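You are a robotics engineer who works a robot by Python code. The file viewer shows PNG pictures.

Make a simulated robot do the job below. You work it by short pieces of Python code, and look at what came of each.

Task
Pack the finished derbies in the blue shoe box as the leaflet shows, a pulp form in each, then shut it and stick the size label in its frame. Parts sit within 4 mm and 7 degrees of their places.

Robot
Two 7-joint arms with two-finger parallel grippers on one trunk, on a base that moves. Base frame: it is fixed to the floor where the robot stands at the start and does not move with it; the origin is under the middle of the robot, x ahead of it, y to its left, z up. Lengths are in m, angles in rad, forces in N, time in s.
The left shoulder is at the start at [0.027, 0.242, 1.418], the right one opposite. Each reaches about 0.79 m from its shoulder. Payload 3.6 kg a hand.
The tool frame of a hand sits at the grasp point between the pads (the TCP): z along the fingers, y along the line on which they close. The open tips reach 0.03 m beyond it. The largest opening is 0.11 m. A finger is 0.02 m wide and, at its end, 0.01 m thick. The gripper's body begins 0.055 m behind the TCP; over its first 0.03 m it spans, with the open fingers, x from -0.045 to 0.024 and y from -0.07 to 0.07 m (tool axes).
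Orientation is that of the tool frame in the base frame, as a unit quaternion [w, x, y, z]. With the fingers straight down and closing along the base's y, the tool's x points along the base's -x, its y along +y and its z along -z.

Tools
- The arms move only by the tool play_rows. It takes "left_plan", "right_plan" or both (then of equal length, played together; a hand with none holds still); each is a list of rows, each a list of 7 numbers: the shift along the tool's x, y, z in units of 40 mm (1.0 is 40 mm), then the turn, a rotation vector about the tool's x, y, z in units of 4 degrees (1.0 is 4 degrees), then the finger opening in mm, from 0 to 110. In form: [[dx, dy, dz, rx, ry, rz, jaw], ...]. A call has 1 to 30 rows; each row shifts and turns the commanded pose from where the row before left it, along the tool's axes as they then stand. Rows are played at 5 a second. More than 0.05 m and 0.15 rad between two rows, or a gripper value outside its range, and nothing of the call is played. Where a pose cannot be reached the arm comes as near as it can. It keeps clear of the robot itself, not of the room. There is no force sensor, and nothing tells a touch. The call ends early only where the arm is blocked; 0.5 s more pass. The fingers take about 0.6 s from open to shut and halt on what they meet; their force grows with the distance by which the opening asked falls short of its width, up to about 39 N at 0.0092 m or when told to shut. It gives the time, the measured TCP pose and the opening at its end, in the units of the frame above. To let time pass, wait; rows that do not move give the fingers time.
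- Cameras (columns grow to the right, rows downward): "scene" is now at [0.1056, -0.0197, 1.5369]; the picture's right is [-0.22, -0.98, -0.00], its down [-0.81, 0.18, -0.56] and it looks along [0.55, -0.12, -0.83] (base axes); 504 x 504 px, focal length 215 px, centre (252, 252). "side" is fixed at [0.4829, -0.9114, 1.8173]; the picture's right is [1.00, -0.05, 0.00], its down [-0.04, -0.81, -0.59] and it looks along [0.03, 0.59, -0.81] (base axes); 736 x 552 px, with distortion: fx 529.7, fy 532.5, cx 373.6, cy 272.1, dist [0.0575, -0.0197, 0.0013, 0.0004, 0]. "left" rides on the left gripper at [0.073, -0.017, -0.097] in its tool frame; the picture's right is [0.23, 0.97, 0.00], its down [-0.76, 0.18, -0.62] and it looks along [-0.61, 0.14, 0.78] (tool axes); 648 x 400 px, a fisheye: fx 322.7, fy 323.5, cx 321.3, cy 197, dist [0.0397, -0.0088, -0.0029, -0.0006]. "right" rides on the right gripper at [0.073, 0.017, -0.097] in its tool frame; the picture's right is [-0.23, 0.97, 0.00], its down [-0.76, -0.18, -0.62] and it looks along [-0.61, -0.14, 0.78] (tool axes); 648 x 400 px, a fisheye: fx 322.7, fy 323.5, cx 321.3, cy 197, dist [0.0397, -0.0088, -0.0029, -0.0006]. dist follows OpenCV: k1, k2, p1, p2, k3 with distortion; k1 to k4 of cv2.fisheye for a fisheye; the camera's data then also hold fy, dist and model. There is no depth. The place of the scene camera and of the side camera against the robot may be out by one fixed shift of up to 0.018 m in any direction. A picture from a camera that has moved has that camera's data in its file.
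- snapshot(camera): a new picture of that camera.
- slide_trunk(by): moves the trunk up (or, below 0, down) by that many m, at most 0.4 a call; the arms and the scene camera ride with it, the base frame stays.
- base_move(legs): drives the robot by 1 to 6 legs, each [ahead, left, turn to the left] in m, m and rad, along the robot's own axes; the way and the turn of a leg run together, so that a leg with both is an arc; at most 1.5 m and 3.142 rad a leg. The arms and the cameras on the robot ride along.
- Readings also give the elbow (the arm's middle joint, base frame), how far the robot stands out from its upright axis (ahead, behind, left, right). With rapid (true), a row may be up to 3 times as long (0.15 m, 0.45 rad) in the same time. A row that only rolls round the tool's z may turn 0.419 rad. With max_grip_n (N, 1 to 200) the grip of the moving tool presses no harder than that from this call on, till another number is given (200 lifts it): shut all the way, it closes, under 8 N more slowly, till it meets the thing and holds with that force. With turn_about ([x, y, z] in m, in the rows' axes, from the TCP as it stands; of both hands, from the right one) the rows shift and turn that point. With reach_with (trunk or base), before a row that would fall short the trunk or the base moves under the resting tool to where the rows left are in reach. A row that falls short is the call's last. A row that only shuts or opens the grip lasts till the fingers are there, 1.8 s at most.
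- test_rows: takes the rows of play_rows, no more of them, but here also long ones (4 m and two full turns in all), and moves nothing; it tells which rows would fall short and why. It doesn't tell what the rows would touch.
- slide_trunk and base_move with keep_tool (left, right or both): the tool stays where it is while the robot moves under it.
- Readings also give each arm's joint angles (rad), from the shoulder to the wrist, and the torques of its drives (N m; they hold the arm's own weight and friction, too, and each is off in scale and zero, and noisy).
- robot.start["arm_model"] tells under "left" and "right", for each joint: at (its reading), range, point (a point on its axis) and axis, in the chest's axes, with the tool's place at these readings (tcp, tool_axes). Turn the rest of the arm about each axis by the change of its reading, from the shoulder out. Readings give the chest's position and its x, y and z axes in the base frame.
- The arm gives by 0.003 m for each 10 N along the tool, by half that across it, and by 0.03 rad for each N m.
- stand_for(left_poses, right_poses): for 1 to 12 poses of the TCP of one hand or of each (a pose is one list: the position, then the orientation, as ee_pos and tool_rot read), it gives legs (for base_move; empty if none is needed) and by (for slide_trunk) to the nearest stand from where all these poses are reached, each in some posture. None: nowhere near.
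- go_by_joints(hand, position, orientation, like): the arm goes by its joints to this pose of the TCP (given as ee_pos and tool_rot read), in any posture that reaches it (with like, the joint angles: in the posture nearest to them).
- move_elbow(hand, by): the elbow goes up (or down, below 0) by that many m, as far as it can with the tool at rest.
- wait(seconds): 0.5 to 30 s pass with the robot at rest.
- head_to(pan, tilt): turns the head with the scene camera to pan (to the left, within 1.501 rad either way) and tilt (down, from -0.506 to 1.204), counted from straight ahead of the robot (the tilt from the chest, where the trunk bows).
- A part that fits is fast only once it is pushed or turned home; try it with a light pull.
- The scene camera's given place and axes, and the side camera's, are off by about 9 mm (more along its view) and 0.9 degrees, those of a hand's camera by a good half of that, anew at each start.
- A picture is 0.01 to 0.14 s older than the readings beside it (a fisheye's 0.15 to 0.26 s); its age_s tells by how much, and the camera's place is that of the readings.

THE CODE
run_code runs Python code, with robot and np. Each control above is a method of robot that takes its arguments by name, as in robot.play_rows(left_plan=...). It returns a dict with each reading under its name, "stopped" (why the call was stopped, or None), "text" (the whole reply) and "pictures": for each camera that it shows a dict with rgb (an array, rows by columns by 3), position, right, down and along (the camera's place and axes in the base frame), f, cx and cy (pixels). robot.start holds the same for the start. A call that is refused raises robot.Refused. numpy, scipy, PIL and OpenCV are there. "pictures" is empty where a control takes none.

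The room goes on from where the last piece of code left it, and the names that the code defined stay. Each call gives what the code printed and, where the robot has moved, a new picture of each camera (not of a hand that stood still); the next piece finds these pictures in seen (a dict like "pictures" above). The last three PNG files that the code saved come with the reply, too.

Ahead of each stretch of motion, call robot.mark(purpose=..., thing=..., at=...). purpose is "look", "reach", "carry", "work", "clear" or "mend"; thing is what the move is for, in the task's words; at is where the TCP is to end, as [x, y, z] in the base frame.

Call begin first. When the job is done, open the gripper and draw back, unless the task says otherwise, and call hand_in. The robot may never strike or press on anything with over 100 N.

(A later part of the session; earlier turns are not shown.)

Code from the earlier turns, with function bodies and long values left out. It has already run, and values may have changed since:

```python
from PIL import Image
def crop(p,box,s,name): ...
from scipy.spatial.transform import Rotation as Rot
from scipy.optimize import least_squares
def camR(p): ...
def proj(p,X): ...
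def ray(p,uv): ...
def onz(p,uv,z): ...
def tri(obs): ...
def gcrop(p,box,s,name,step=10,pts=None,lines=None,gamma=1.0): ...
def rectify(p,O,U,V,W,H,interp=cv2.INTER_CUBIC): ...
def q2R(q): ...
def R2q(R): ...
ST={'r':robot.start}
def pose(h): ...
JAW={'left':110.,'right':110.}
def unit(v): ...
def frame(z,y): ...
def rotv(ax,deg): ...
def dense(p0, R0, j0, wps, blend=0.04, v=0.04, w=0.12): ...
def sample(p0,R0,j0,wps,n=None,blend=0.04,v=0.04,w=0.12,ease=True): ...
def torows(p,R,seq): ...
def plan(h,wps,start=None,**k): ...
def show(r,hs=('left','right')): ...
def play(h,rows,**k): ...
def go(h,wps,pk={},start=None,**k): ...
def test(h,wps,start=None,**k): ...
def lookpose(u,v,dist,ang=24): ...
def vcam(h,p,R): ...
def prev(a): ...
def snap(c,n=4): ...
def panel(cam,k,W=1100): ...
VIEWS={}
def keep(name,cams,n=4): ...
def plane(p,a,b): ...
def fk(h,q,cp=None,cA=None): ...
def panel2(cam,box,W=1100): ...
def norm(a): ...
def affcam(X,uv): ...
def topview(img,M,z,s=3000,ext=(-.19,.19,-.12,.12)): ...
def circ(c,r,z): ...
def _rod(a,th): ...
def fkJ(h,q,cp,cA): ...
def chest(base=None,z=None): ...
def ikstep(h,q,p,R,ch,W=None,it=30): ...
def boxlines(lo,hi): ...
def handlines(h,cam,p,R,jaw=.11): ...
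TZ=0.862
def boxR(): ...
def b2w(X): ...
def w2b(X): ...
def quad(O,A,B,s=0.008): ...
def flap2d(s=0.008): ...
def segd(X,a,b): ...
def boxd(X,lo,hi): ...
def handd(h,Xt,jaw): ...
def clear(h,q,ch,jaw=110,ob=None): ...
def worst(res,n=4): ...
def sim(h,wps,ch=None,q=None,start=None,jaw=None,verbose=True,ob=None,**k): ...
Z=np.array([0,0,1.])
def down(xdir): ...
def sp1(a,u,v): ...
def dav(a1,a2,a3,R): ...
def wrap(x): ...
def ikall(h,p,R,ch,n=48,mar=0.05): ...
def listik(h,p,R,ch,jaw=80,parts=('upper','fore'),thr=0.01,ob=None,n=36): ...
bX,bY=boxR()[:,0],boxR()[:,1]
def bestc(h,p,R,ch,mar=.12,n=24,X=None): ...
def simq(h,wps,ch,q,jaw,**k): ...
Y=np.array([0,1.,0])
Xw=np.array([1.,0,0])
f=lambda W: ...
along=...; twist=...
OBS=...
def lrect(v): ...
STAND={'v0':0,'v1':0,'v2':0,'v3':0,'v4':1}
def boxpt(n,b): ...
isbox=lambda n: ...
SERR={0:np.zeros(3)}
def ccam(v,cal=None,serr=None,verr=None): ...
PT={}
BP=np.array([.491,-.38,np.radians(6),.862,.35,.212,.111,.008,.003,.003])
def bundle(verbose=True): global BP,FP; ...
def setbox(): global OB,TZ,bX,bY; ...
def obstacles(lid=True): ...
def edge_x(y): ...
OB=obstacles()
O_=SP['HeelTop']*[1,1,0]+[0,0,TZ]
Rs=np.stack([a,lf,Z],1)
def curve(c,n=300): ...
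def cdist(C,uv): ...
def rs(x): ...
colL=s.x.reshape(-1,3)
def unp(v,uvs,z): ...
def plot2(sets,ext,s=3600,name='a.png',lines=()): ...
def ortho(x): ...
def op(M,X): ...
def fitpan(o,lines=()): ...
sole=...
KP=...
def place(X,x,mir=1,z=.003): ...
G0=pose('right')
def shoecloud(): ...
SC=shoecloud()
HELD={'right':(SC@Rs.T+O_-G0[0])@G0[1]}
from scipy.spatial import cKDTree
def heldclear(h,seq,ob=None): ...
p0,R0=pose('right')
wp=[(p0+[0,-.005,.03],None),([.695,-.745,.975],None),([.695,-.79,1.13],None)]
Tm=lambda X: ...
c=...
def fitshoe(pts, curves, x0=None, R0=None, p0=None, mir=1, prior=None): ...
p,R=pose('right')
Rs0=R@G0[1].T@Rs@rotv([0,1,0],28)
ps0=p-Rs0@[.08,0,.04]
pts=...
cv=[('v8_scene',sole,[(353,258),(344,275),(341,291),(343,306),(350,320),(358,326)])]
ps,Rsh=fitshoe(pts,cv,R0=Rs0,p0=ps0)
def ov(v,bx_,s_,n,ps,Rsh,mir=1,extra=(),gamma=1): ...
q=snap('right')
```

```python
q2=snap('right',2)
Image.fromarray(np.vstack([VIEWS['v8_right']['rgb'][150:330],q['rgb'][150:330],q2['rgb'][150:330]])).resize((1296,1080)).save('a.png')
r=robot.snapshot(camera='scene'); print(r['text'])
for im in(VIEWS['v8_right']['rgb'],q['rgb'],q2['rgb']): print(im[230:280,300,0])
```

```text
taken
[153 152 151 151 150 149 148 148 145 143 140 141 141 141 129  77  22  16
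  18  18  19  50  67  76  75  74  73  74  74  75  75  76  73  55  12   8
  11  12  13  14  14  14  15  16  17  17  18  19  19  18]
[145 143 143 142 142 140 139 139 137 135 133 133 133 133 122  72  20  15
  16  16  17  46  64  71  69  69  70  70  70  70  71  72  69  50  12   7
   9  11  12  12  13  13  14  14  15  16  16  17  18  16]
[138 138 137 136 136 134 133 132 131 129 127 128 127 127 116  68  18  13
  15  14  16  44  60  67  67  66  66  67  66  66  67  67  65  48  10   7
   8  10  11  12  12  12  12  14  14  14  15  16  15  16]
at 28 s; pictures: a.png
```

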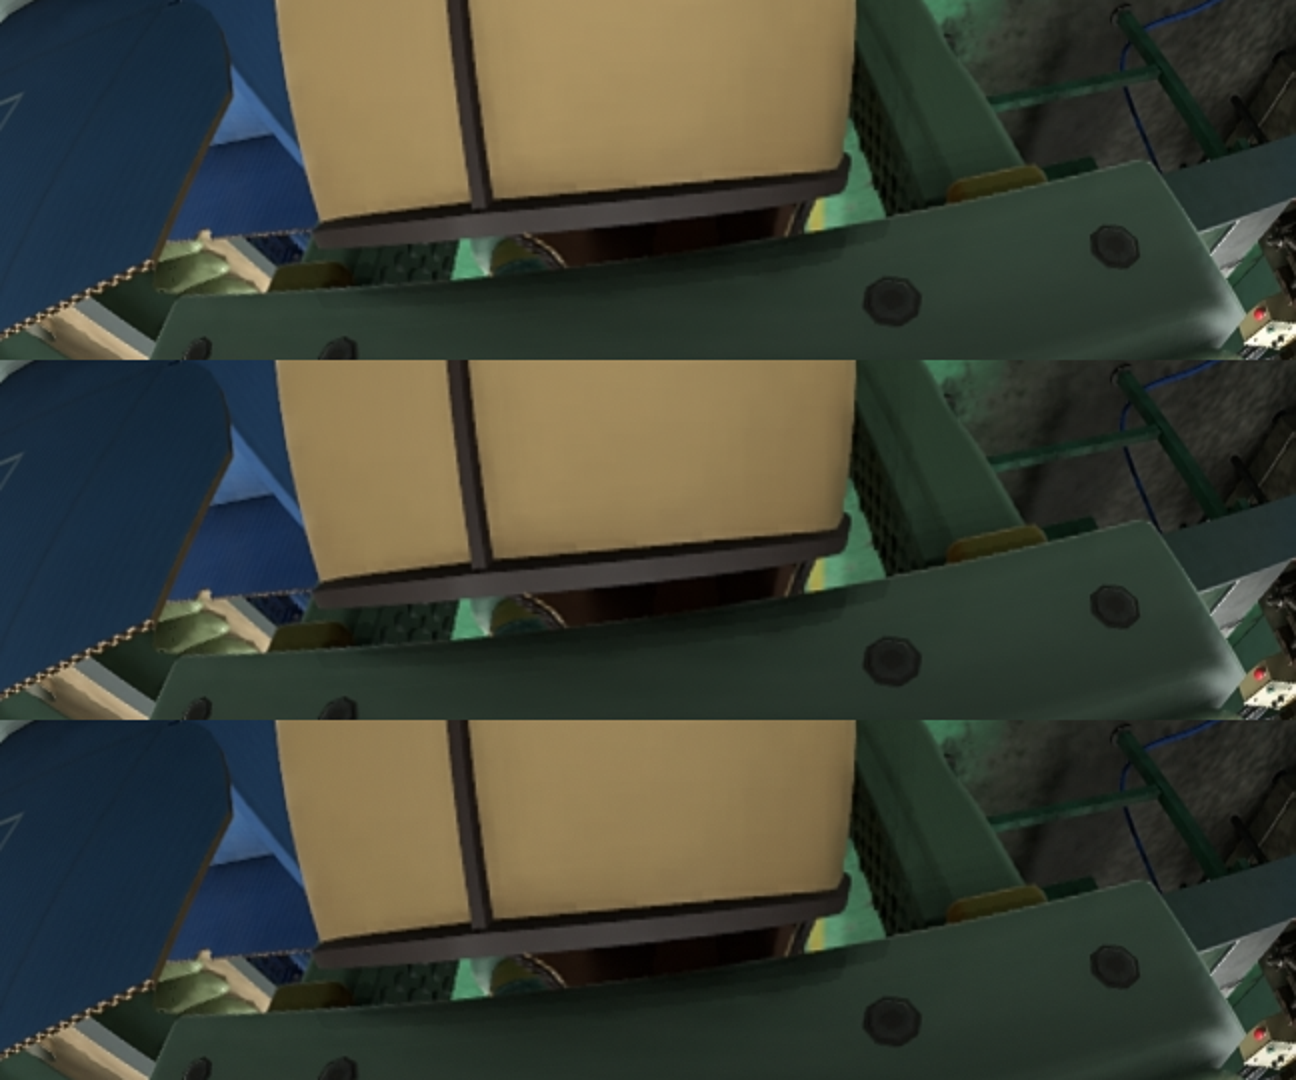

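```python
p,R=pose('right'); HS={'right':((ps-p)@R,R.T@Rsh)}; HELD['right']=(SC@Rsh.T+ps-p)@R
sdc=ccam('v2_side')
for n,uv,z in (('R heel top',(447.5,178.5),.082),('R tongueL',(435,136.5),.103),('R tongueR',(447,136.5),.103),('R toe',(430,117.3),.025),('far form top',(416.5,90.5),.055),('far form bot',(416,112.5),0),('near form top right',(478.5,262),.055),('near form bot',(462,284),0),('blk top',(516.5,340.5),.05),('blk bot',(509,358),0)):
    print(n,onz(sdc,uv,TZ+z))
gcrop(VIEWS['v2_side'],(395,75,445,125),14,'a.png'); gcrop(VIEWS['v2_side'],(440,240,530,375),7,'b.png'); gcrop(VIEWS['v1_left'],(50,0,130,90),9,'c.png',gamma=.7)
```

```text
R heel top [ 0.7156 -0.0074  0.9339]
R tongueL [0.6983 0.117  0.9549]
R tongueR [0.7277 0.1156 0.9549]
R toe [0.7121 0.2896 0.8769]
far form top [0.6799 0.3688 0.9069]
far form bot [0.6801 0.3445 0.8519]
near form top right [ 0.7561 -0.2349  0.9069]
near form bot [ 0.7255 -0.2529  0.8519]
blk top [ 0.7996 -0.4241  0.9019]
blk bot [ 0.793  -0.4361  0.8519]
at 28 s; pictures: a.png, b.png, c.png
```

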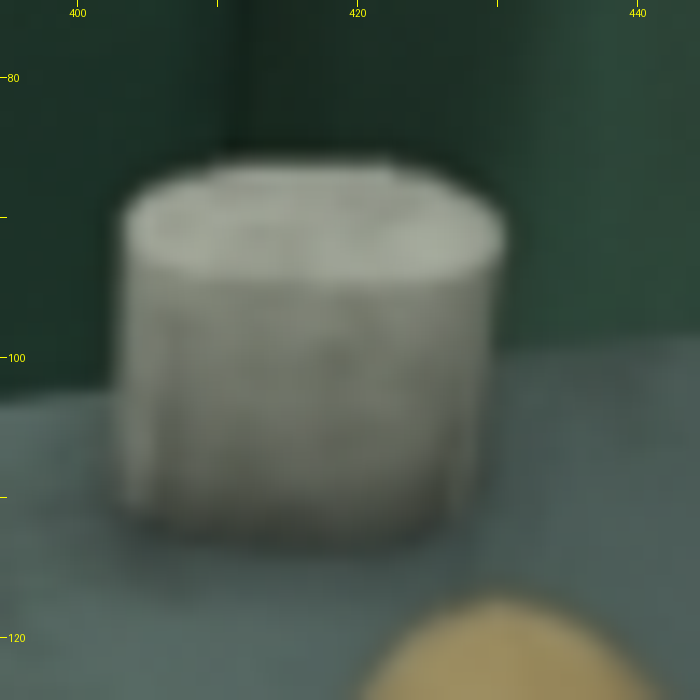

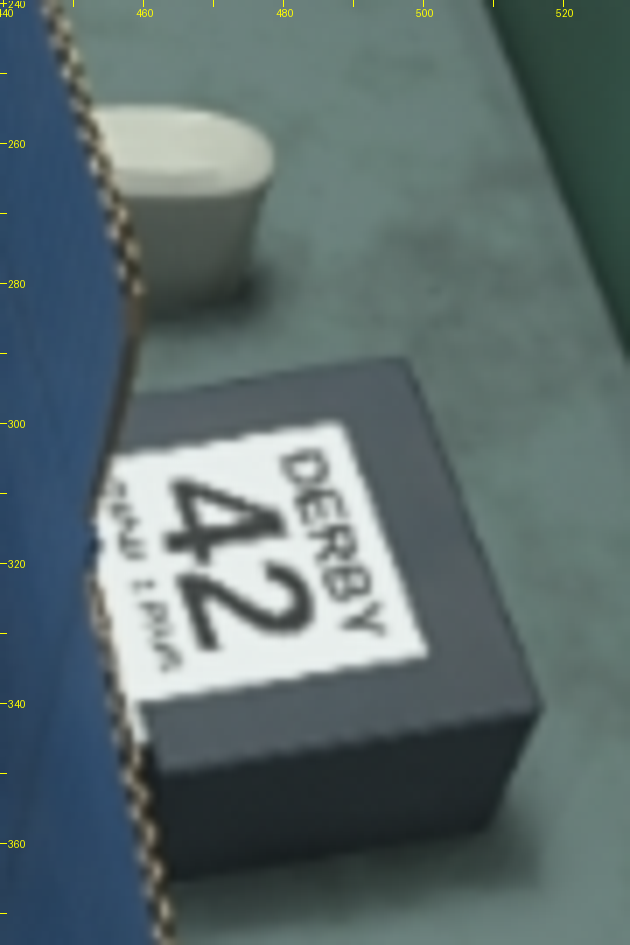

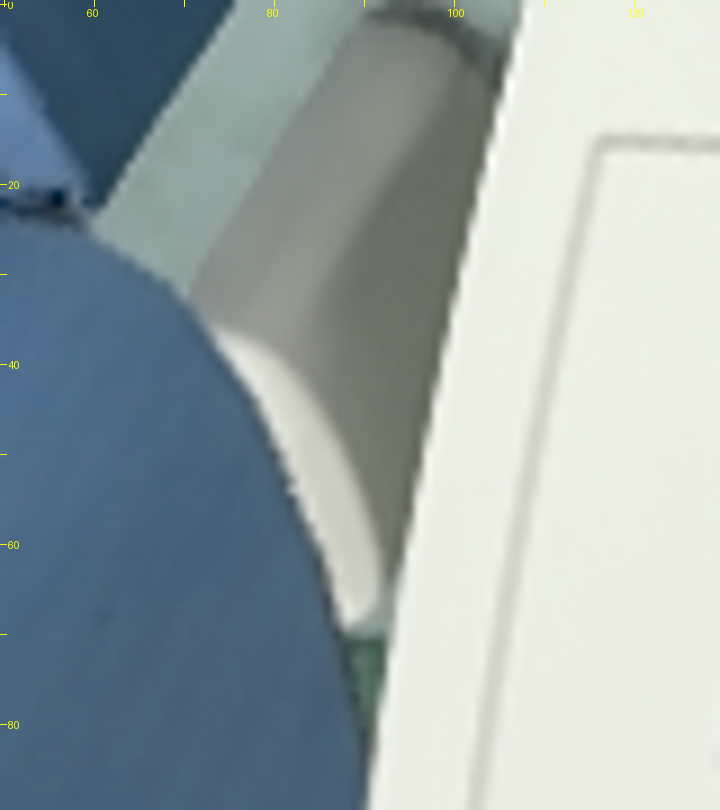

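```python
qR=np.array(ST['r']['right_joint angles']); qL=np.array(ST['r']['left_joint angles']); b0=ST['r']['robot x, y, heading']
pkR=np.array([.713,.123,TZ+.058]); plR=b2w([.013,-.0475,.061])
for bB,zB in (((.145,-.21,-.4),1.335),((.14,-.18,-.4),1.335),((.14,-.2,-.3),1.32)):
    leg=twist(b0,bB); print(bB,leg)
    seq=[fkJ('right',qR,*chest(along(b0,leg,t),1.422))[2:4]+(0,) for t in np.linspace(0,1,21)]; print(heldclear('right',seq))
    for h,q in(('right',qR),('left',qL)):
        print(h,min(worst(clear(h,q,chest(along(b0,leg,t),1.422)),1)[0][::-1] for t in np.linspace(0,1,21)),worst(clear(h,q,chest(bB,zB)),2),fkJ(h,q,*chest(bB,zB))[2])
    c=chest(bB,zB)
    for xd in (Y,-Y):
        q,e,m,W=sim('left',[([.52,-.12,1.24],down(rotv(Z,30 if xd[1]>0 else -60)@xd)),([.68,.1,1.2],down(xd)),(pkR+[0,0,.12],None),(pkR,None)],c,qL)
        q,e,m,W=sim('left',[(pkR+[0,0,.3],None),([.45,-.05,1.21],None),(plR+[0,0,.16],down(-bX if xd[1]>0 else bX)),(plR,None)],c,q,jaw=72)
    Rl=rotv(bX,4)@rotv(np.cross(Z,bX),-7)@down(-bX); pl=b2w([-.071,.0485,.058])
    q,e,m,W=sim('right',[([.38,-.55,1.14],down(rotv(Z,40)@Xw)),(pl+[-.03,-.04,.2],Rl),(pl,None)],c,qR,jaw=72)
print(Rl)
```

```text
(0.145, -0.21, -0.4) [-0.0136  0.4601 -0.94  ]
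{'lid': (0.112, 0), 'box': (0.114, 16), 'leaf': (0.51, 20), 'wall': (0.122, 0), 'post': (0.974, 20), 'table': (0.142, 6)}
right (0.096, 'fing-lid') [('fing-box', 0.112), ('fing-table', 0.171)] [ 0.3429 -0.7073  1.0524]
left (0.052, 'fing-lid') [('fing-lid', 0.052), ('body-lid', 0.063)] [ 0.4746 -0.2719  1.1659]
20 rows err 0.0001 lim 0.20 dq 0.23 q [ 0.85  1.18 -1.38  1.26  1.8  -1.23 -0.74] elbow [0.48  0.213 1.246] [('fing-table', 0.028, 19), ('fore-leaf', 0.03, 19), ('fing-lid', 0.032, 1), ('body-lid', 0.035, 2), ('fing-wall', 0.043, 19)]
30 rows err 0.1210 lim 0.00 dq 0.19 q [ 0.87  0.04 -1.49  1.4   1.47 -1.81  0.87] elbow [ 0.487 -0.109  1.141] [('body-box', 0.003, 29), ('fing-box', 0.006, 27), ('upper-lid', 0.016, 26), ('fore-lid', 0.021, 24), ('upper-leaf', 0.027, 27)]
31 rows err 0.0001 lim 0.03 dq 0.16 q [ 1.32  1.15 -2.09  1.26  1.99 -0.99  2.31] elbow [0.505 0.199 1.287] [('fing-table', 0.028, 30), ('fing-lid', 0.033, 13), ('fing-wall', 0.043, 30), ('body-lid', 0.045, 6), ('wrist-wall', 0.053, 27)]
30 rows err 0.5804 lim 0.00 dq 0.51 q [ 1.87 -0.4  -2.57  1.47  2.86 -0.37  3.  ] elbow [ 0.467 -0.231  1.399] [('fing-box', 0.017, 28), ('fing-table', 0.047, 0), ('wrist-wall', 0.053, 6), ('body-wall', 0.055, 0), ('fing-wall', 0.062, 2)]
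28 rows err 0.0000 lim 0.24 dq 0.12 q [ 1.06 -0.11 -1.73  1.17 -2.62  1.62 -1.16] elbow [ 0.35  -0.491  1.186] [('body-box', 0.003, 27), ('fing-box', 0.005, 27), ('body-lid', 0.006, 27), ('fing-lid', 0.011, 27), ('wrist-lid', 0.012, 27)]
(0.14, -0.18, -0.4) [-0.0166  0.4915 -0.94  ]
{'lid': (0.112, 0), 'box': (0.104, 15), 'leaf': (0.485, 20), 'wall': (0.122, 0), 'post': (0.944, 20), 'table': (0.142, 5)}
right (0.092, 'fing-lid') [('fing-box', 0.092), ('body-box', 0.166)] [ 0.3379 -0.6773  1.0524]
left (0.054, 'fing-lid') [('fing-lid', 0.054), ('body-lid', 0.064)] [ 0.4696 -0.2419  1.1659]
20 rows err 0.0000 lim 0.27 dq 0.22 q [ 0.78  1.12 -1.24  1.28  1.73 -1.32 -0.65] elbow [0.478 0.232 1.23 ] [('fore-leaf', 0.022, 19), ('fing-table', 0.028, 19), ('fing-lid', 0.036, 1), ('body-lid', 0.041, 1), ('fing-wall', 0.043, 19)]
30 rows err 0.0691 lim 0.00 dq 0.17 q [ 0.88 -0.06 -1.47  1.24  1.45 -1.79  0.8 ] elbow [ 0.469 -0.108  1.146] [('body-box', 0.003, 29), ('fing-box', 0.006, 27), ('fing-table', 0.031, 29), ('fore-lid', 0.031, 23), ('upper-lid', 0.032, 26)]
31 rows err 0.0032 lim 0.00 dq 0.15 q [ 1.31  1.1  -2.06  1.27  1.95 -1.01  2.4 ] elbow [0.509 0.216 1.284] [('fing-table', 0.028, 30), ('fing-lid', 0.034, 13), ('fing-wall', 0.043, 30), ('body-lid', 0.049, 8), ('wrist-wall', 0.053, 27)]
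30 rows err 0.5030 lim 0.00 dq 0.40 q [ 1.79 -0.4  -2.57  1.31  2.86 -0.49  3.  ] elbow [ 0.465 -0.203  1.379] [('fing-box', -0.0, 29), ('fing-table', 0.047, 0), ('wrist-wall', 0.053, 6), ('body-wall', 0.055, 0), ('fing-wall', 0.062, 0)]
28 rows err 0.0000 lim 0.23 dq 0.12 q [ 1.05 -0.04 -1.69  1.2  -2.63  1.62 -1.2 ] elbow [ 0.339 -0.482  1.184] [('body-box', 0.003, 27), ('fing-box', 0.005, 27), ('body-lid', 0.006, 27), ('fing-lid', 0.011, 27), ('wrist-lid', 0.012, 27)]
(0.14, -0.2, -0.3) [ 0.0054  0.4676 -0.84  ]
{'lid': (0.111, 1), 'box': (0.082, 17), 'leaf': (0.479, 20), 'wall': (0.122, 0), 'post': (0.957, 20), 'table': (0.142, 5)}
right (0.085, 'fing-lid') [('fing-box', 0.07), ('body-box', 0.142)] [ 0.3866 -0.6751  1.0374]
left (0.05, 'fing-lid') [('fing-lid', 0.049), ('body-lid', 0.058)] [ 0.4741 -0.2287  1.1509]
20 rows err 0.0000 lim 0.24 dq 0.20 q [ 0.7   0.96 -0.93  1.18  1.65 -1.57 -0.69] elbow [0.45  0.211 1.183] [('fore-leaf', -0.011, 19), ('fing-table', 0.028, 19), ('fing-lid', 0.032, 1), ('body-lid', 0.043, 1), ('fing-wall', 0.043, 19)]
30 rows err 0.0001 lim 0.00 dq 0.17 q [ 0.88 -0.1  -1.46  1.27  1.47 -1.86  0.78] elbow [ 0.455 -0.106  1.132] [('fore-leaf', 0.001, 0), ('body-box', 0.003, 29), ('fing-box', 0.006, 27), ('fing-table', 0.031, 29), ('upper-lid', 0.039, 26)]
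30 rows err 0.0000 lim 0.09 dq 0.13 q [ 1.29  1.   -1.95  1.18  1.98 -1.13  2.35] elbow [0.487 0.206 1.261] [('fing-table', 0.028, 29), ('fing-lid', 0.033, 12), ('fore-leaf', 0.038, 29), ('fing-wall', 0.043, 29), ('body-lid', 0.047, 7)]
30 rows err 0.3435 lim 0.00 dq 0.38 q [ 1.83 -0.4  -2.57  1.33  2.84 -0.52  3.  ] elbow [ 0.464 -0.19   1.375] [('fing-box', 0.024, 29), ('body-lid', 0.044, 25), ('wrist-lid', 0.047, 25), ('fing-table', 0.047, 0), ('fing-lid', 0.049, 25)]
27 rows err 0.0000 lim 0.21 dq 0.11 q [ 1.07  0.05 -1.67  1.32 -2.66  1.69 -1.11] elbow [ 0.366 -0.507  1.174] [('body-box', 0.003, 26), ('fing-box', 0.005, 26), ('body-lid', 0.006, 26), ('fing-lid', 0.011, 26), ('wrist-lid', 0.012, 26)]
[[-0.1038  0.9912  0.0826]
 [ 0.9871  0.1128 -0.1133]
 [-0.1216  0.0698 -0.9901]]
at 28 s; pictures: none, as the robot has not moved
```

```python
baseB=(.145,-.21,-.4); leg=twist(b0,baseB)
robot.mark(purpose='carry',thing='left derby',at=[.343,-.707,1.13])
r=robot.base_move(legs=[leg.tolist()]); show(r)
assert not r['stopped']
robot.mark(purpose='carry',thing='left derby',at=[.343,-.707,1.045])
r=robot.slide_trunk(by=-0.085); show(r); print(r['chest axes'])
STAND['v9']=2; keep('v9',('right','scene','side','left'))
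```

```text
t 30.9 stopped: None base [0.1532, -0.2063, -0.431] chest [0.1577, -0.2061, 1.4234]
left [0.4703, -0.2709, 1.2421] [0.001, 0.535, 0.845, -0.003] open 0.1101 elbow [0.5901, -0.0097, 1.408] q [1.529, 0.48, -1.477, 2.152, 2.236, -2.028, 1.646] tq [14.05, 0.34, 7.29, -0.01, 0.03, 0.04, -0.05]
right [0.3208, -0.6992, 1.1284] [-0.026, 0.91, -0.409, -0.056] open 0.0692 elbow [0.0522, -0.7396, 1.3544] q [0.881, 1.241, -1.07, 1.885, -2.311, 1.857, 0.421] tq [10.41, 6.55, 7.64, 2.1, 0.36, 0.24, 0.02]
t 32.5 stopped: None base [0.153, -0.2067, -0.431] chest [0.1659, -0.2114, 1.3402]
left [0.4692, -0.2734, 1.1581] [0.002, 0.534, 0.845, -0.002] open 0.1101 elbow [0.5857, -0.018, 1.4213] q [1.93, 0.449, -1.852, 2.187, 2.173, -1.539, 1.429] tq [13.26, -0.11, 6.53, -1.5, -0.06, 0.05, -0.06]
right [0.3195, -0.6999, 1.0428] [-0.027, 0.91, -0.409, -0.055] open 0.0692 elbow [0.0481, -0.743, 1.2672] q [0.838, 1.262, -1.005, 1.923, -2.323, 1.861, 0.429] tq [9.2, 6.99, 7.3, 1.99, 0.35, 0.18, 0.06]
[[0.9085, -0.4154, -0.0455], [0.4159, 0.9094, 0.0002], [0.0413, -0.0191, 0.999]]
at 32 s; pictures: scene, right, left, side
```

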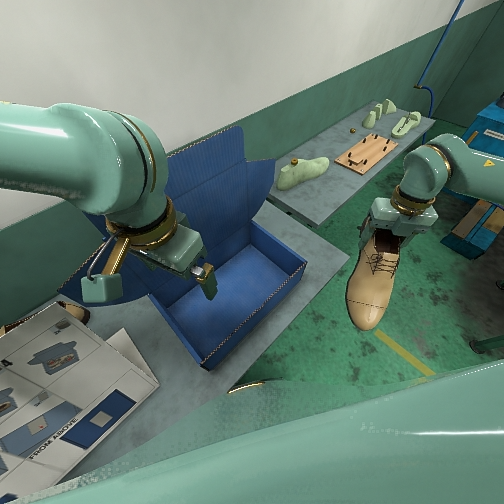

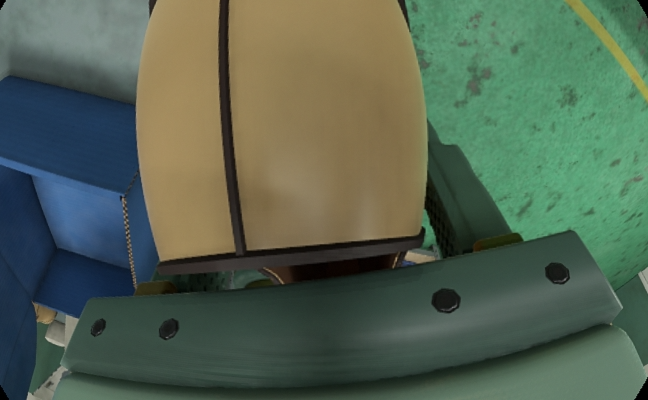

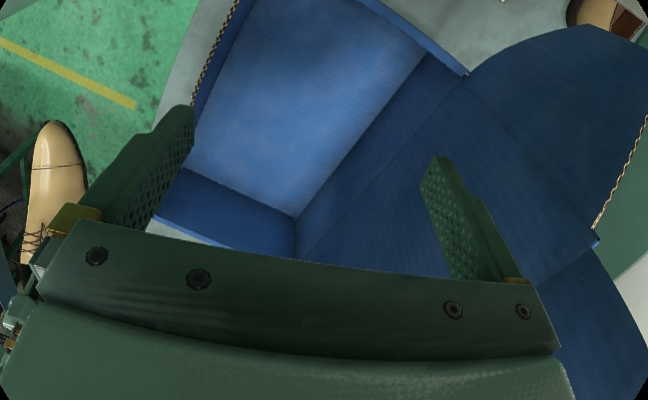

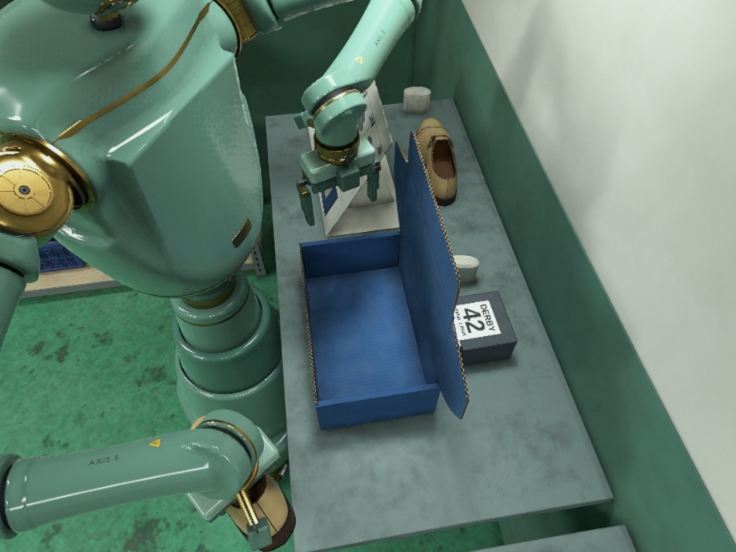

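```python
SERR[2]=np.zeros(3)
def boxedges():
    L,Wd,H,ts,tf,tb=BP[4:10]
    return [b2w(np.linspace(e[0],e[1],12)) for e in boxlines((-L/2,-Wd/2,0),(L/2,Wd/2,H))+boxlines((-L/2+ts,-Wd/2+tf,tb),(L/2-ts,Wd/2-tf,H))]
def pred(v,names): return {n:proj(ccam(v),[boxpt(n,BP) if isbox(n) else PT[n]])[0].round(1).tolist() for n in names}
nm=['FLT','FLO','FRT','FRO','BRT','BLT','BRIb','BLIb','FRIb','TabFR','LeafFR','LeafTR','LeafBase','FlapRtop']
for v,bx_,s_,n in(('v9_scene',(110,150,360,400),4.4,'a.png'),('v9_left',(150,0,648,290),2.6,'b.png'),('v9_right',(0,60,170,340),4,'c.png')):
    pr=pred(v,nm); print(v,pr); gcrop(VIEWS[v],bx_,s_,n,gamma=.7,pts=list(pr.values()))
```

```text
v9_scene {'FLT': [198.8, 365.8], 'FLO': [208.6, 371.5], 'FRT': [306.2, 261.5], 'FRO': [298.9, 280.6], 'BRT': [250.5, 219.5], 'BLT': [146.4, 295.5], 'BRIb': [249.5, 243.4], 'BLIb': [166.3, 309.0], 'FRIb': [296.0, 281.6], 'TabFR': [349.2, 256.3], 'LeafFR': [159.2, 385.1], 'LeafTR': [54.4, 302.4], 'LeafBase': [128.1, 324.1], 'FlapRtop': [274.3, 158.3]}
v9_left {'FLT': [270.7, -63.2], 'FLO': [284.6, -53.1], 'FRT': [150.0, 217.0], 'FRO': [177.3, 169.1], 'BRT': [289.5, 275.0], 'BLT': [468.0, 71.3], 'BRIb': [294.9, 218.8], 'BLIb': [426.4, 49.9], 'FRIb': [180.6, 166.2], 'TabFR': [126.8, 225.8], 'LeafFR': [379.6, -97.0], 'LeafTR': [653.9, 30.3], 'LeafBase': [491.9, 7.3], 'FlapRtop': [253.3, 399.0]}
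v9_right {'FLT': [146.0, 335.9], 'FLO': [160.8, 277.8], 'FRT': [123.7, 192.2], 'FRO': [168.3, 112.7], 'BRT': [-57.6, 135.4], 'BLT': [33.2, 300.8], 'BRIb': [9.0, 83.4], 'BLIb': [56.4, 246.2], 'FRIb': [163.2, 121.7], 'TabFR': [288.2, -64.5], 'LeafFR': [134.1, 293.9], 'LeafTR': [30.8, 393.3], 'LeafBase': [54.2, 279.5], 'FlapRtop': [-183.2, 200.6]}
at 32 s; pictures: a.png, b.png, c.png
```

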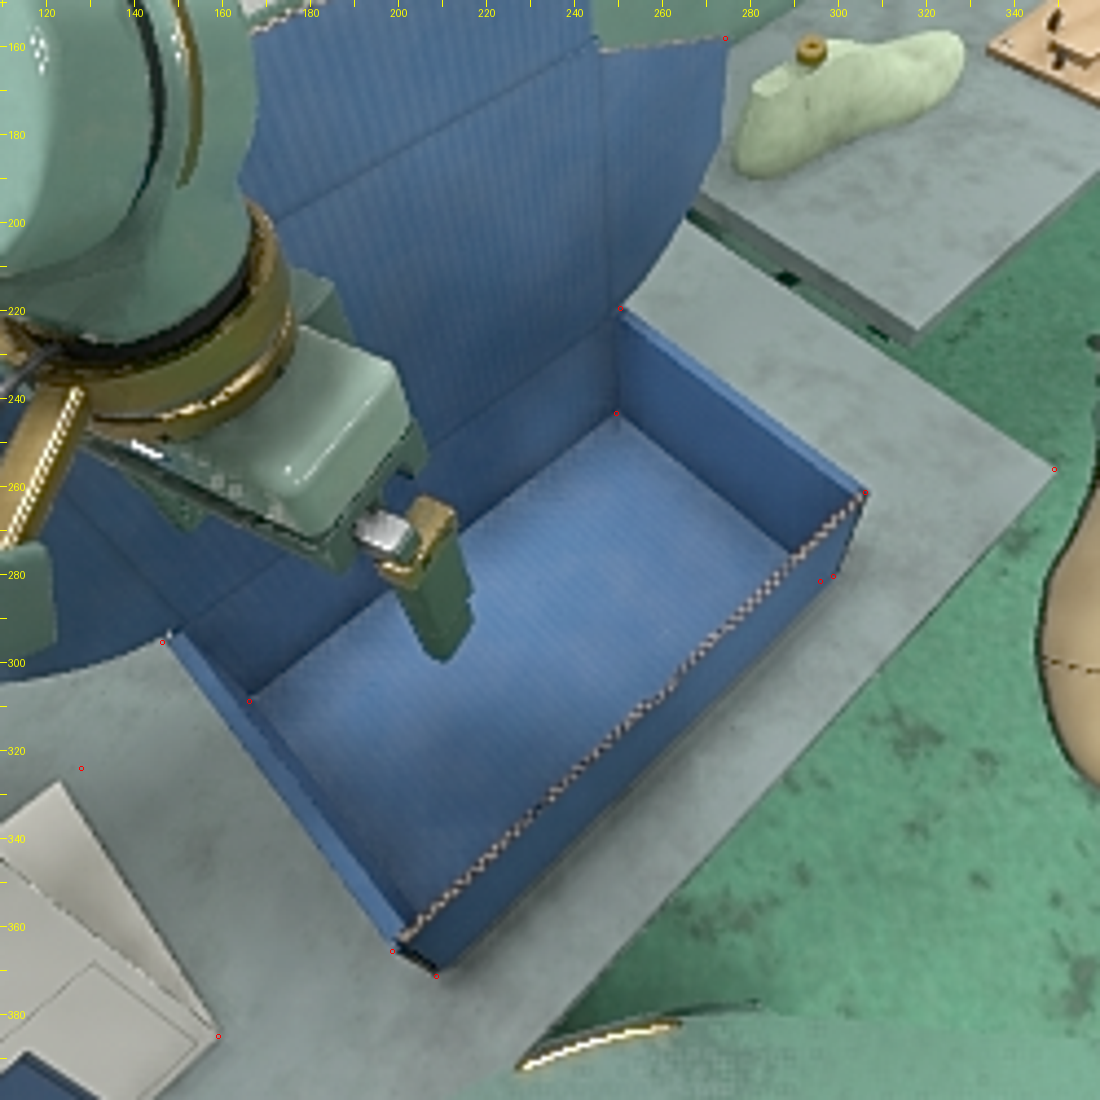

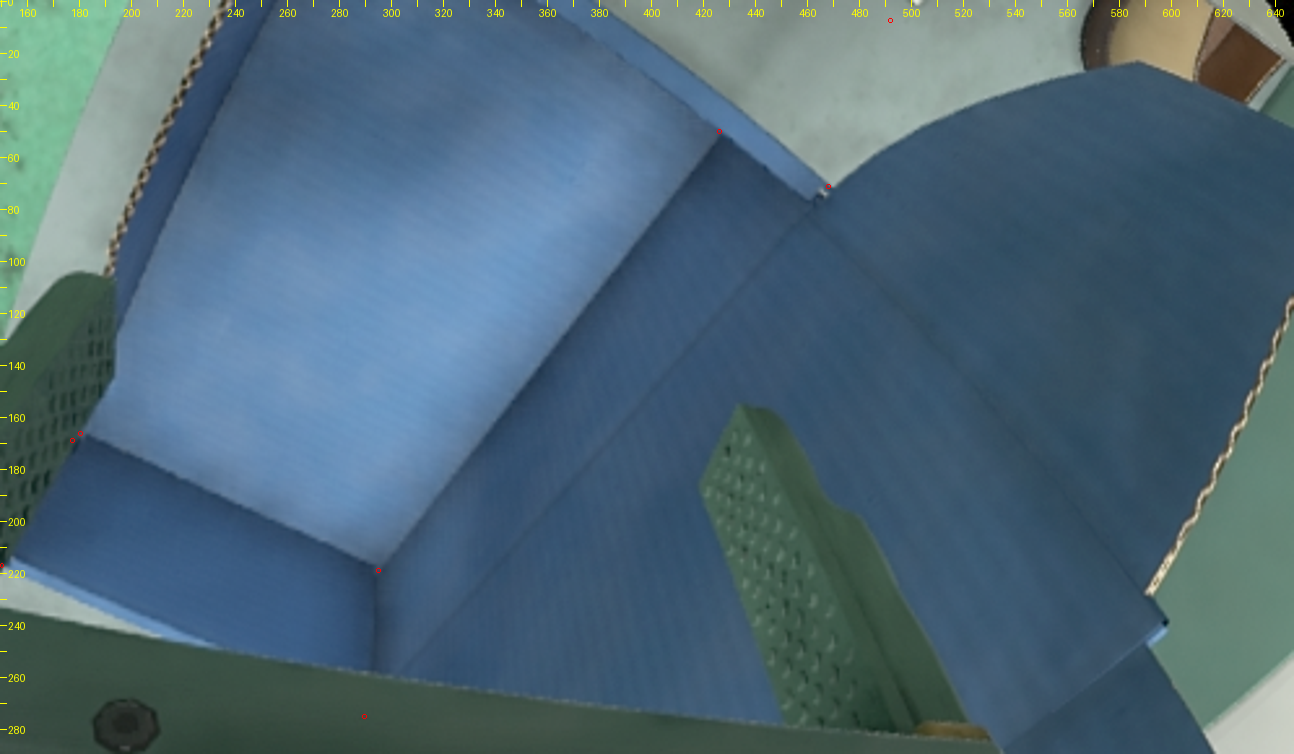

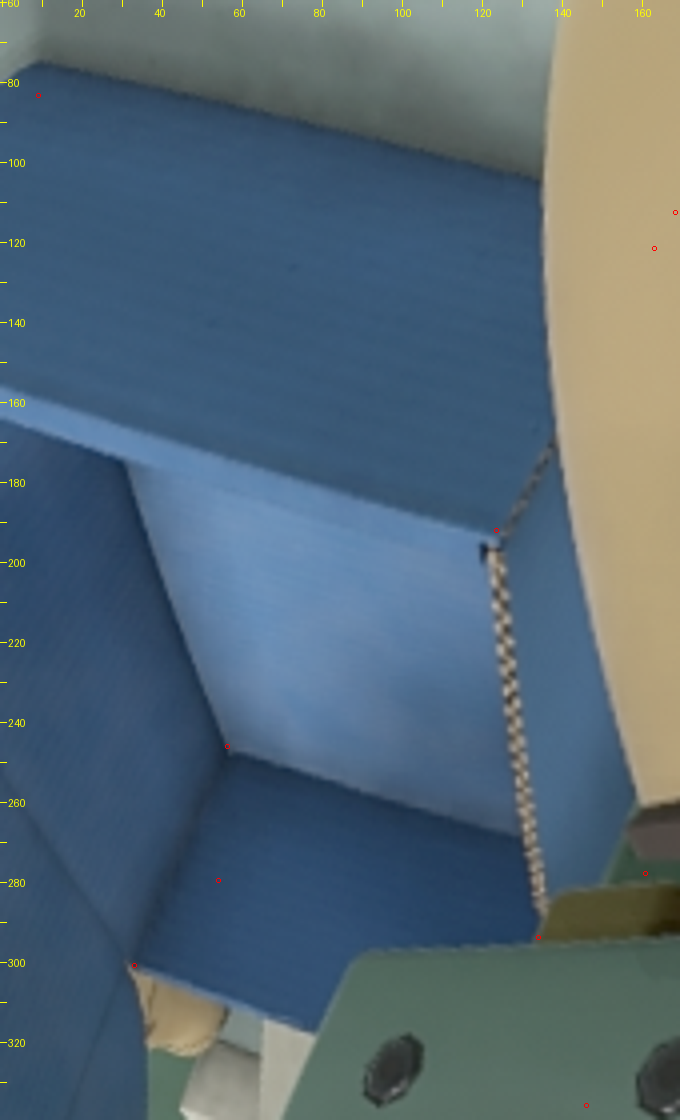

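```python
OBS['v0_side'].pop('LeafBase',None)
OBS['v9_scene']=dict(FLT=(198.7,364.5),FLO=(208.7,370.7),FRT=(306.3,261),FRO=(299,280.5),BRT=(251.3,219),BLT=(147,294.5),BRIb=(250.3,243),TabFR=(349.3,256.3),LeafFR=(158.7,384.7),LeafBase=(122.8,326.8),FlapRtop=(274.7,158))
OBS['v9_left']=dict(BLT=(467.5,70.5),BRIb=(295,217.3),FRIb=(182,165))
OBS['v9_right']=dict(FRT=(124.7,193.7),BRO=(10,74.5),BLIb=(56.5,246.5))
bundle(); setbox(); OB=obstacles(); L_,W_,H_=BP[4:7]; hx,hy=L_/2,W_/2
def toolfor(h,pS,RS): 
    o,Rr=HS[h]; R=RS@Rr.T; return pS-R@o,R
def shoeR(toe,pitch=0,roll=0):
    toe=unit(toe); l=np.cross(Z,toe); return rotv(toe,roll)@rotv(l,pitch)@np.stack([toe,l,Z],1)
RS=shoeR(bX,25.7,3); pS=b2w([.15,.046,.16])-RS@KP['toe']
ph,Rh_=toolfor('right',pS,RS); print(ph,w2b(ph),Rh_)
p0,R0=pose('right')
wpR=[([.35,-.62,1.14],rotv(Z,35)@R0),(b2w([.02,-.02,.30]),rotv(Z,-12)@Rh_),(ph,Rh_)]
q,e,m,W=sim('right',wpR,blend=.07); print(heldclear('right',sample(p0,R0,45,wpR,blend=.07)))
wpL=[([.50,-.10,1.22],None),([.66,.12,1.2],down(Y)),([.70,.16,1.12],None)]
q,e,m,W=sim('left',wpL,blend=.07)
```

```text
left [3.5 2.  2. ] [0.03 0.21 0.24]
right [-2.  -1.1  7.5] [-0.3   0.54 -0.3 ]
scene [-11.5  -4.5   6.6] [ 0.18 -0.03  0.9 ]
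side [10.1 -2.4 -2.1] [-0.2   0.01 -0.3 ]
box [ 0.5013 -0.376   0.1131  0.8513  0.3545  0.2137  0.1134  0.0105  0.0036
  0.003 ] 6.478073521509413 fing [0.0094 0.0288] stands {0: array([0., 0., 0.]), 1: array([ 0.0011, -0.0005, -0.0026]), 2: array([-0.0001, -0.0004,  0.0024])}
v0_scene rms 0.38 {}
v2_scene rms 0.35 {}
v4_scene rms 0.67 {'BRIb': [2.1, 1.0], 'sLTongueR': [1.3, -0.8]}
v0_side rms 0.33 {}
v0_right rms 0.25 {}
v0_left rms 0.45 {'BLO': [0.2, -1.6]}
v3_right rms 0.31 {}
v3_left rms 0.20 {}
v4_left rms 0.51 {'FLO': [-2.0, -0.1]}
v4_right rms 0.53 {'FLIb': [1.6, -0.1]}
v1_left rms 0.21 {}
v2_left rms 0.09 {}
v5_right rms 0.35 {}
v9_scene rms 0.22 {}
v9_left rms 0.40 {}
v9_right rms 0.49 {}
fingleft rms 0.65 {3: [-1.5, 0.2]}
fingright rms 0.49 {}
sd box [0.0008 0.0007 0.0021 0.0013 0.0007 0.0005 0.0007 0.0007 0.0005 0.0006] sd cal [0.0005 0.0008 0.0009 0.0023 0.002  0.0019 0.0004 0.0007 0.0009 0.0022
 0.0018 0.0017]
[ 0.5392 -0.3404  1.1509] [-0.0311  0.0417  0.2995] [[-0.1781  0.9826  0.0522]
 [ 0.9758  0.1832 -0.1193]
 [-0.1268  0.0297 -0.9915]]
24 rows err 0.0000 lim 0.38 dq 0.11 q [ 1.61  0.06 -1.56  1.59 -2.37  2.05 -1.35] elbow [ 0.372 -0.561  1.337] [('body-lid', 0.01, 23), ('fing-lid', 0.027, 23), ('flange-lid', 0.033, 23), ('cam-lid', 0.037, 23), ('wrist-lid', 0.051, 23)]
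{'lid': (0.01, 23), 'box': (0.047, 21), 'leaf': (0.165, 23), 'wall': (0.282, 23), 'post': (0.77, 23), 'table': (0.111, 0)}
16 rows err 0.0001 lim 0.04 dq 0.20 q [ 2.07  1.59 -2.11  1.67  2.11 -1.8  -0.5 ] elbow [0.435 0.275 1.334] [('fing-lid', 0.038, 2), ('body-lid', 0.046, 2), ('fing-wall', 0.051, 15), ('fing-leaf', 0.061, 10), ('wrist-wall', 0.063, 15)]
at 32 s; pictures: none, as the robot has not moved
```

```python
def both(wl,wr,kl={},kr={},n=None):
    nl=len(plan('left',wl,**kl)); nr=len(plan('right',wr,**kr)); n=n or max(nl,nr)
    return plan('left',wl,n=n,**kl),plan('right',wr,n=n,**kr)
def pad(rows,n,front=False):
    z=[[0,0,0,0,0,0,(rows[0] if front else rows[-1])[6]]]*(n-len(rows)); return z+rows if front else rows+z
def play2(rl,rr,**k):
    for i in range(0,len(rl),30):
        r=robot.play_rows(left_plan=rl[i:i+30],right_plan=rr[i:i+30],**k); JAW['left']=rl[i:i+30][-1][6]; JAW['right']=rr[i:i+30][-1][6]
        if r['stopped']: print(r['text']); break
    show(r); return r
RhL=rotv(Xw,8)@down(Y)
wpL=[([.525,-.12,1.22],None),([.67,.05,1.2],down(Y),100),([.708,.19,1.14],RhL,96)]
q,e,m,W=sim('left',wpL,blend=.07)
sim('left',[(pkR+[0,0,.1],down(Y)),(pkR,None)],q=q,jaw=96)
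pS=b2w([.148,.036,.15])-RS@KP['toe']; ph,Rh_=toolfor('right',pS,RS)
wpR=[([.35,-.62,1.14],rotv(Z,35)@R0),(b2w([.02,-.03,.30]),rotv(Z,-12)@Rh_),(ph,Rh_)]
q,e,m,W=sim('right',wpR,blend=.07); print(heldclear('right',sample(p0,R0,45,wpR,blend=.07)))
rr=plan('right',wpR,blend=.07); rl=pad(plan('left',wpL,blend=.07,v=.035),len(rr)); print(len(rl),len(rr))
print(robot.test_rows(left_plan=rl,right_plan=rr)['text'])
```

```text
16 rows err 0.0000 lim 0.15 dq 0.19 q [ 1.94  1.57 -1.93  1.63  2.08 -1.95 -0.45] elbow [0.44  0.273 1.338] [('fing-lid', 0.024, 2), ('body-lid', 0.03, 2), ('fing-wall', 0.048, 15), ('body-wall', 0.053, 15), ('wrist-wall', 0.054, 15)]
8 rows err 0.0000 lim 0.39 dq 0.17 q [ 1.43  1.21 -2.17  1.34  1.95 -0.93 -0.79] elbow [0.518 0.205 1.298] [('fing-table', 0.028, 7), ('fing-wall', 0.048, 1), ('wrist-wall', 0.053, 4), ('body-wall', 0.054, 1), ('fore-leaf', 0.062, 7)]
24 rows err 0.0000 lim 0.38 dq 0.11 q [ 1.58  0.08 -1.57  1.64 -2.39  2.04 -1.31] elbow [ 0.37  -0.565  1.329] [('body-lid', 0.02, 23), ('fing-lid', 0.037, 23), ('flange-lid', 0.042, 23), ('cam-lid', 0.047, 23), ('wrist-lid', 0.051, 23)]
{'lid': (0.02, 23), 'box': (0.04, 22), 'leaf': (0.164, 23), 'wall': (0.292, 23), 'post': (0.764, 23), 'table': (0.111, 0)}
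24 24
every row is in reach
at 32 s; pictures: scene, side
```

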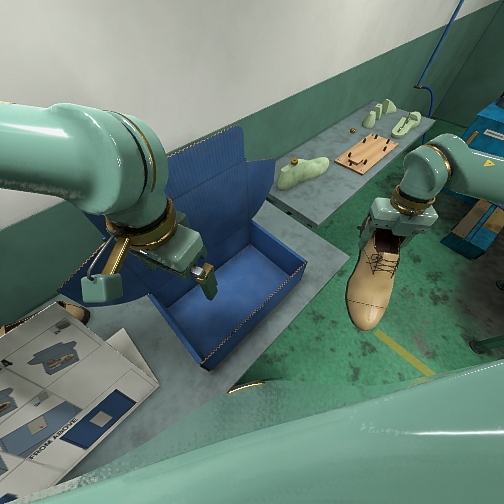

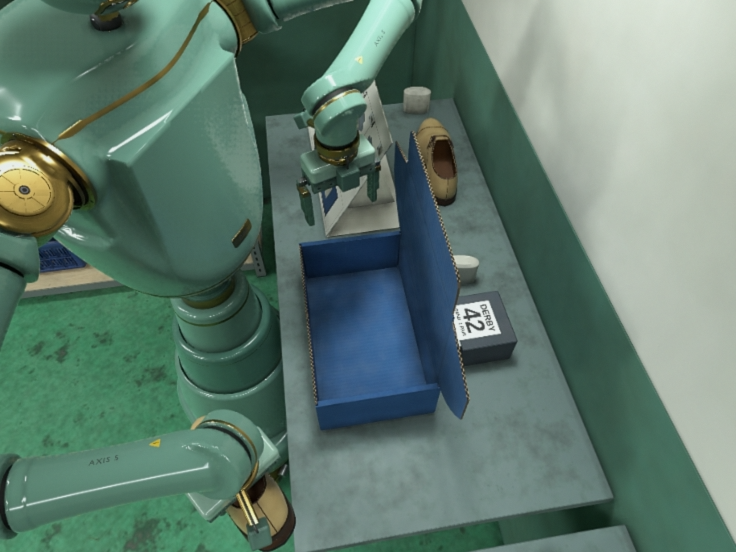

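```python
robot.mark(purpose='carry',thing='left derby',at=ph.tolist())
r=play2(rl,rr); print(ph,R2q(Rh_))
CMD={'right':(ph,Rh_),'left':(np.array(wpL[-1][0]),RhL)}
STAND['v10']=2; keep('v10',('right','scene','side','left'))
def heldpose(h): p,R=pose(h); return p+R@HS[h][0],R@HS[h][1]
ps,Rsh=heldpose('right')
ov('v10_scene',(130,150,320,340),5.5,'a.png',ps,Rsh); ov('v10_side',(280,200,480,440),4.5,'b.png',ps,Rsh)
gcrop(VIEWS['v10_left'],(180,0,480,290),4,'c.png',gamma=.8)
```

```text
t 37.9 stopped: None base [0.153, -0.2067, -0.431] chest [0.166, -0.2115, 1.3381]
left [0.7081, 0.1903, 1.1386] [-0.049, 0.706, 0.704, 0.049] open 0.0962 elbow [0.4376, 0.2751, 1.3369] q [1.852, 1.576, -1.833, 1.634, 2.087, -1.963, -0.445] tq [8.14, -3.31, 7.67, -0.36, -0.1, -0.11, -0.05]
right [0.5313, -0.3394, 1.1399] [0.054, 0.639, 0.767, -0.029] open 0.0692 elbow [0.3726, -0.5635, 1.3264] q [1.592, 0.073, -1.569, 1.623, -2.365, 2.03, -1.314] tq [15.22, 0.25, 8.11, 0.52, -0.24, 0.02, 0.05]
[ 0.5291 -0.3395  1.1409] [0.05834238127329967, 0.6383838266443476, 0.7669474087877792, -0.029222056395667256]
at 38 s; pictures: scene, right, left, side, a.png, b.png, c.png
```

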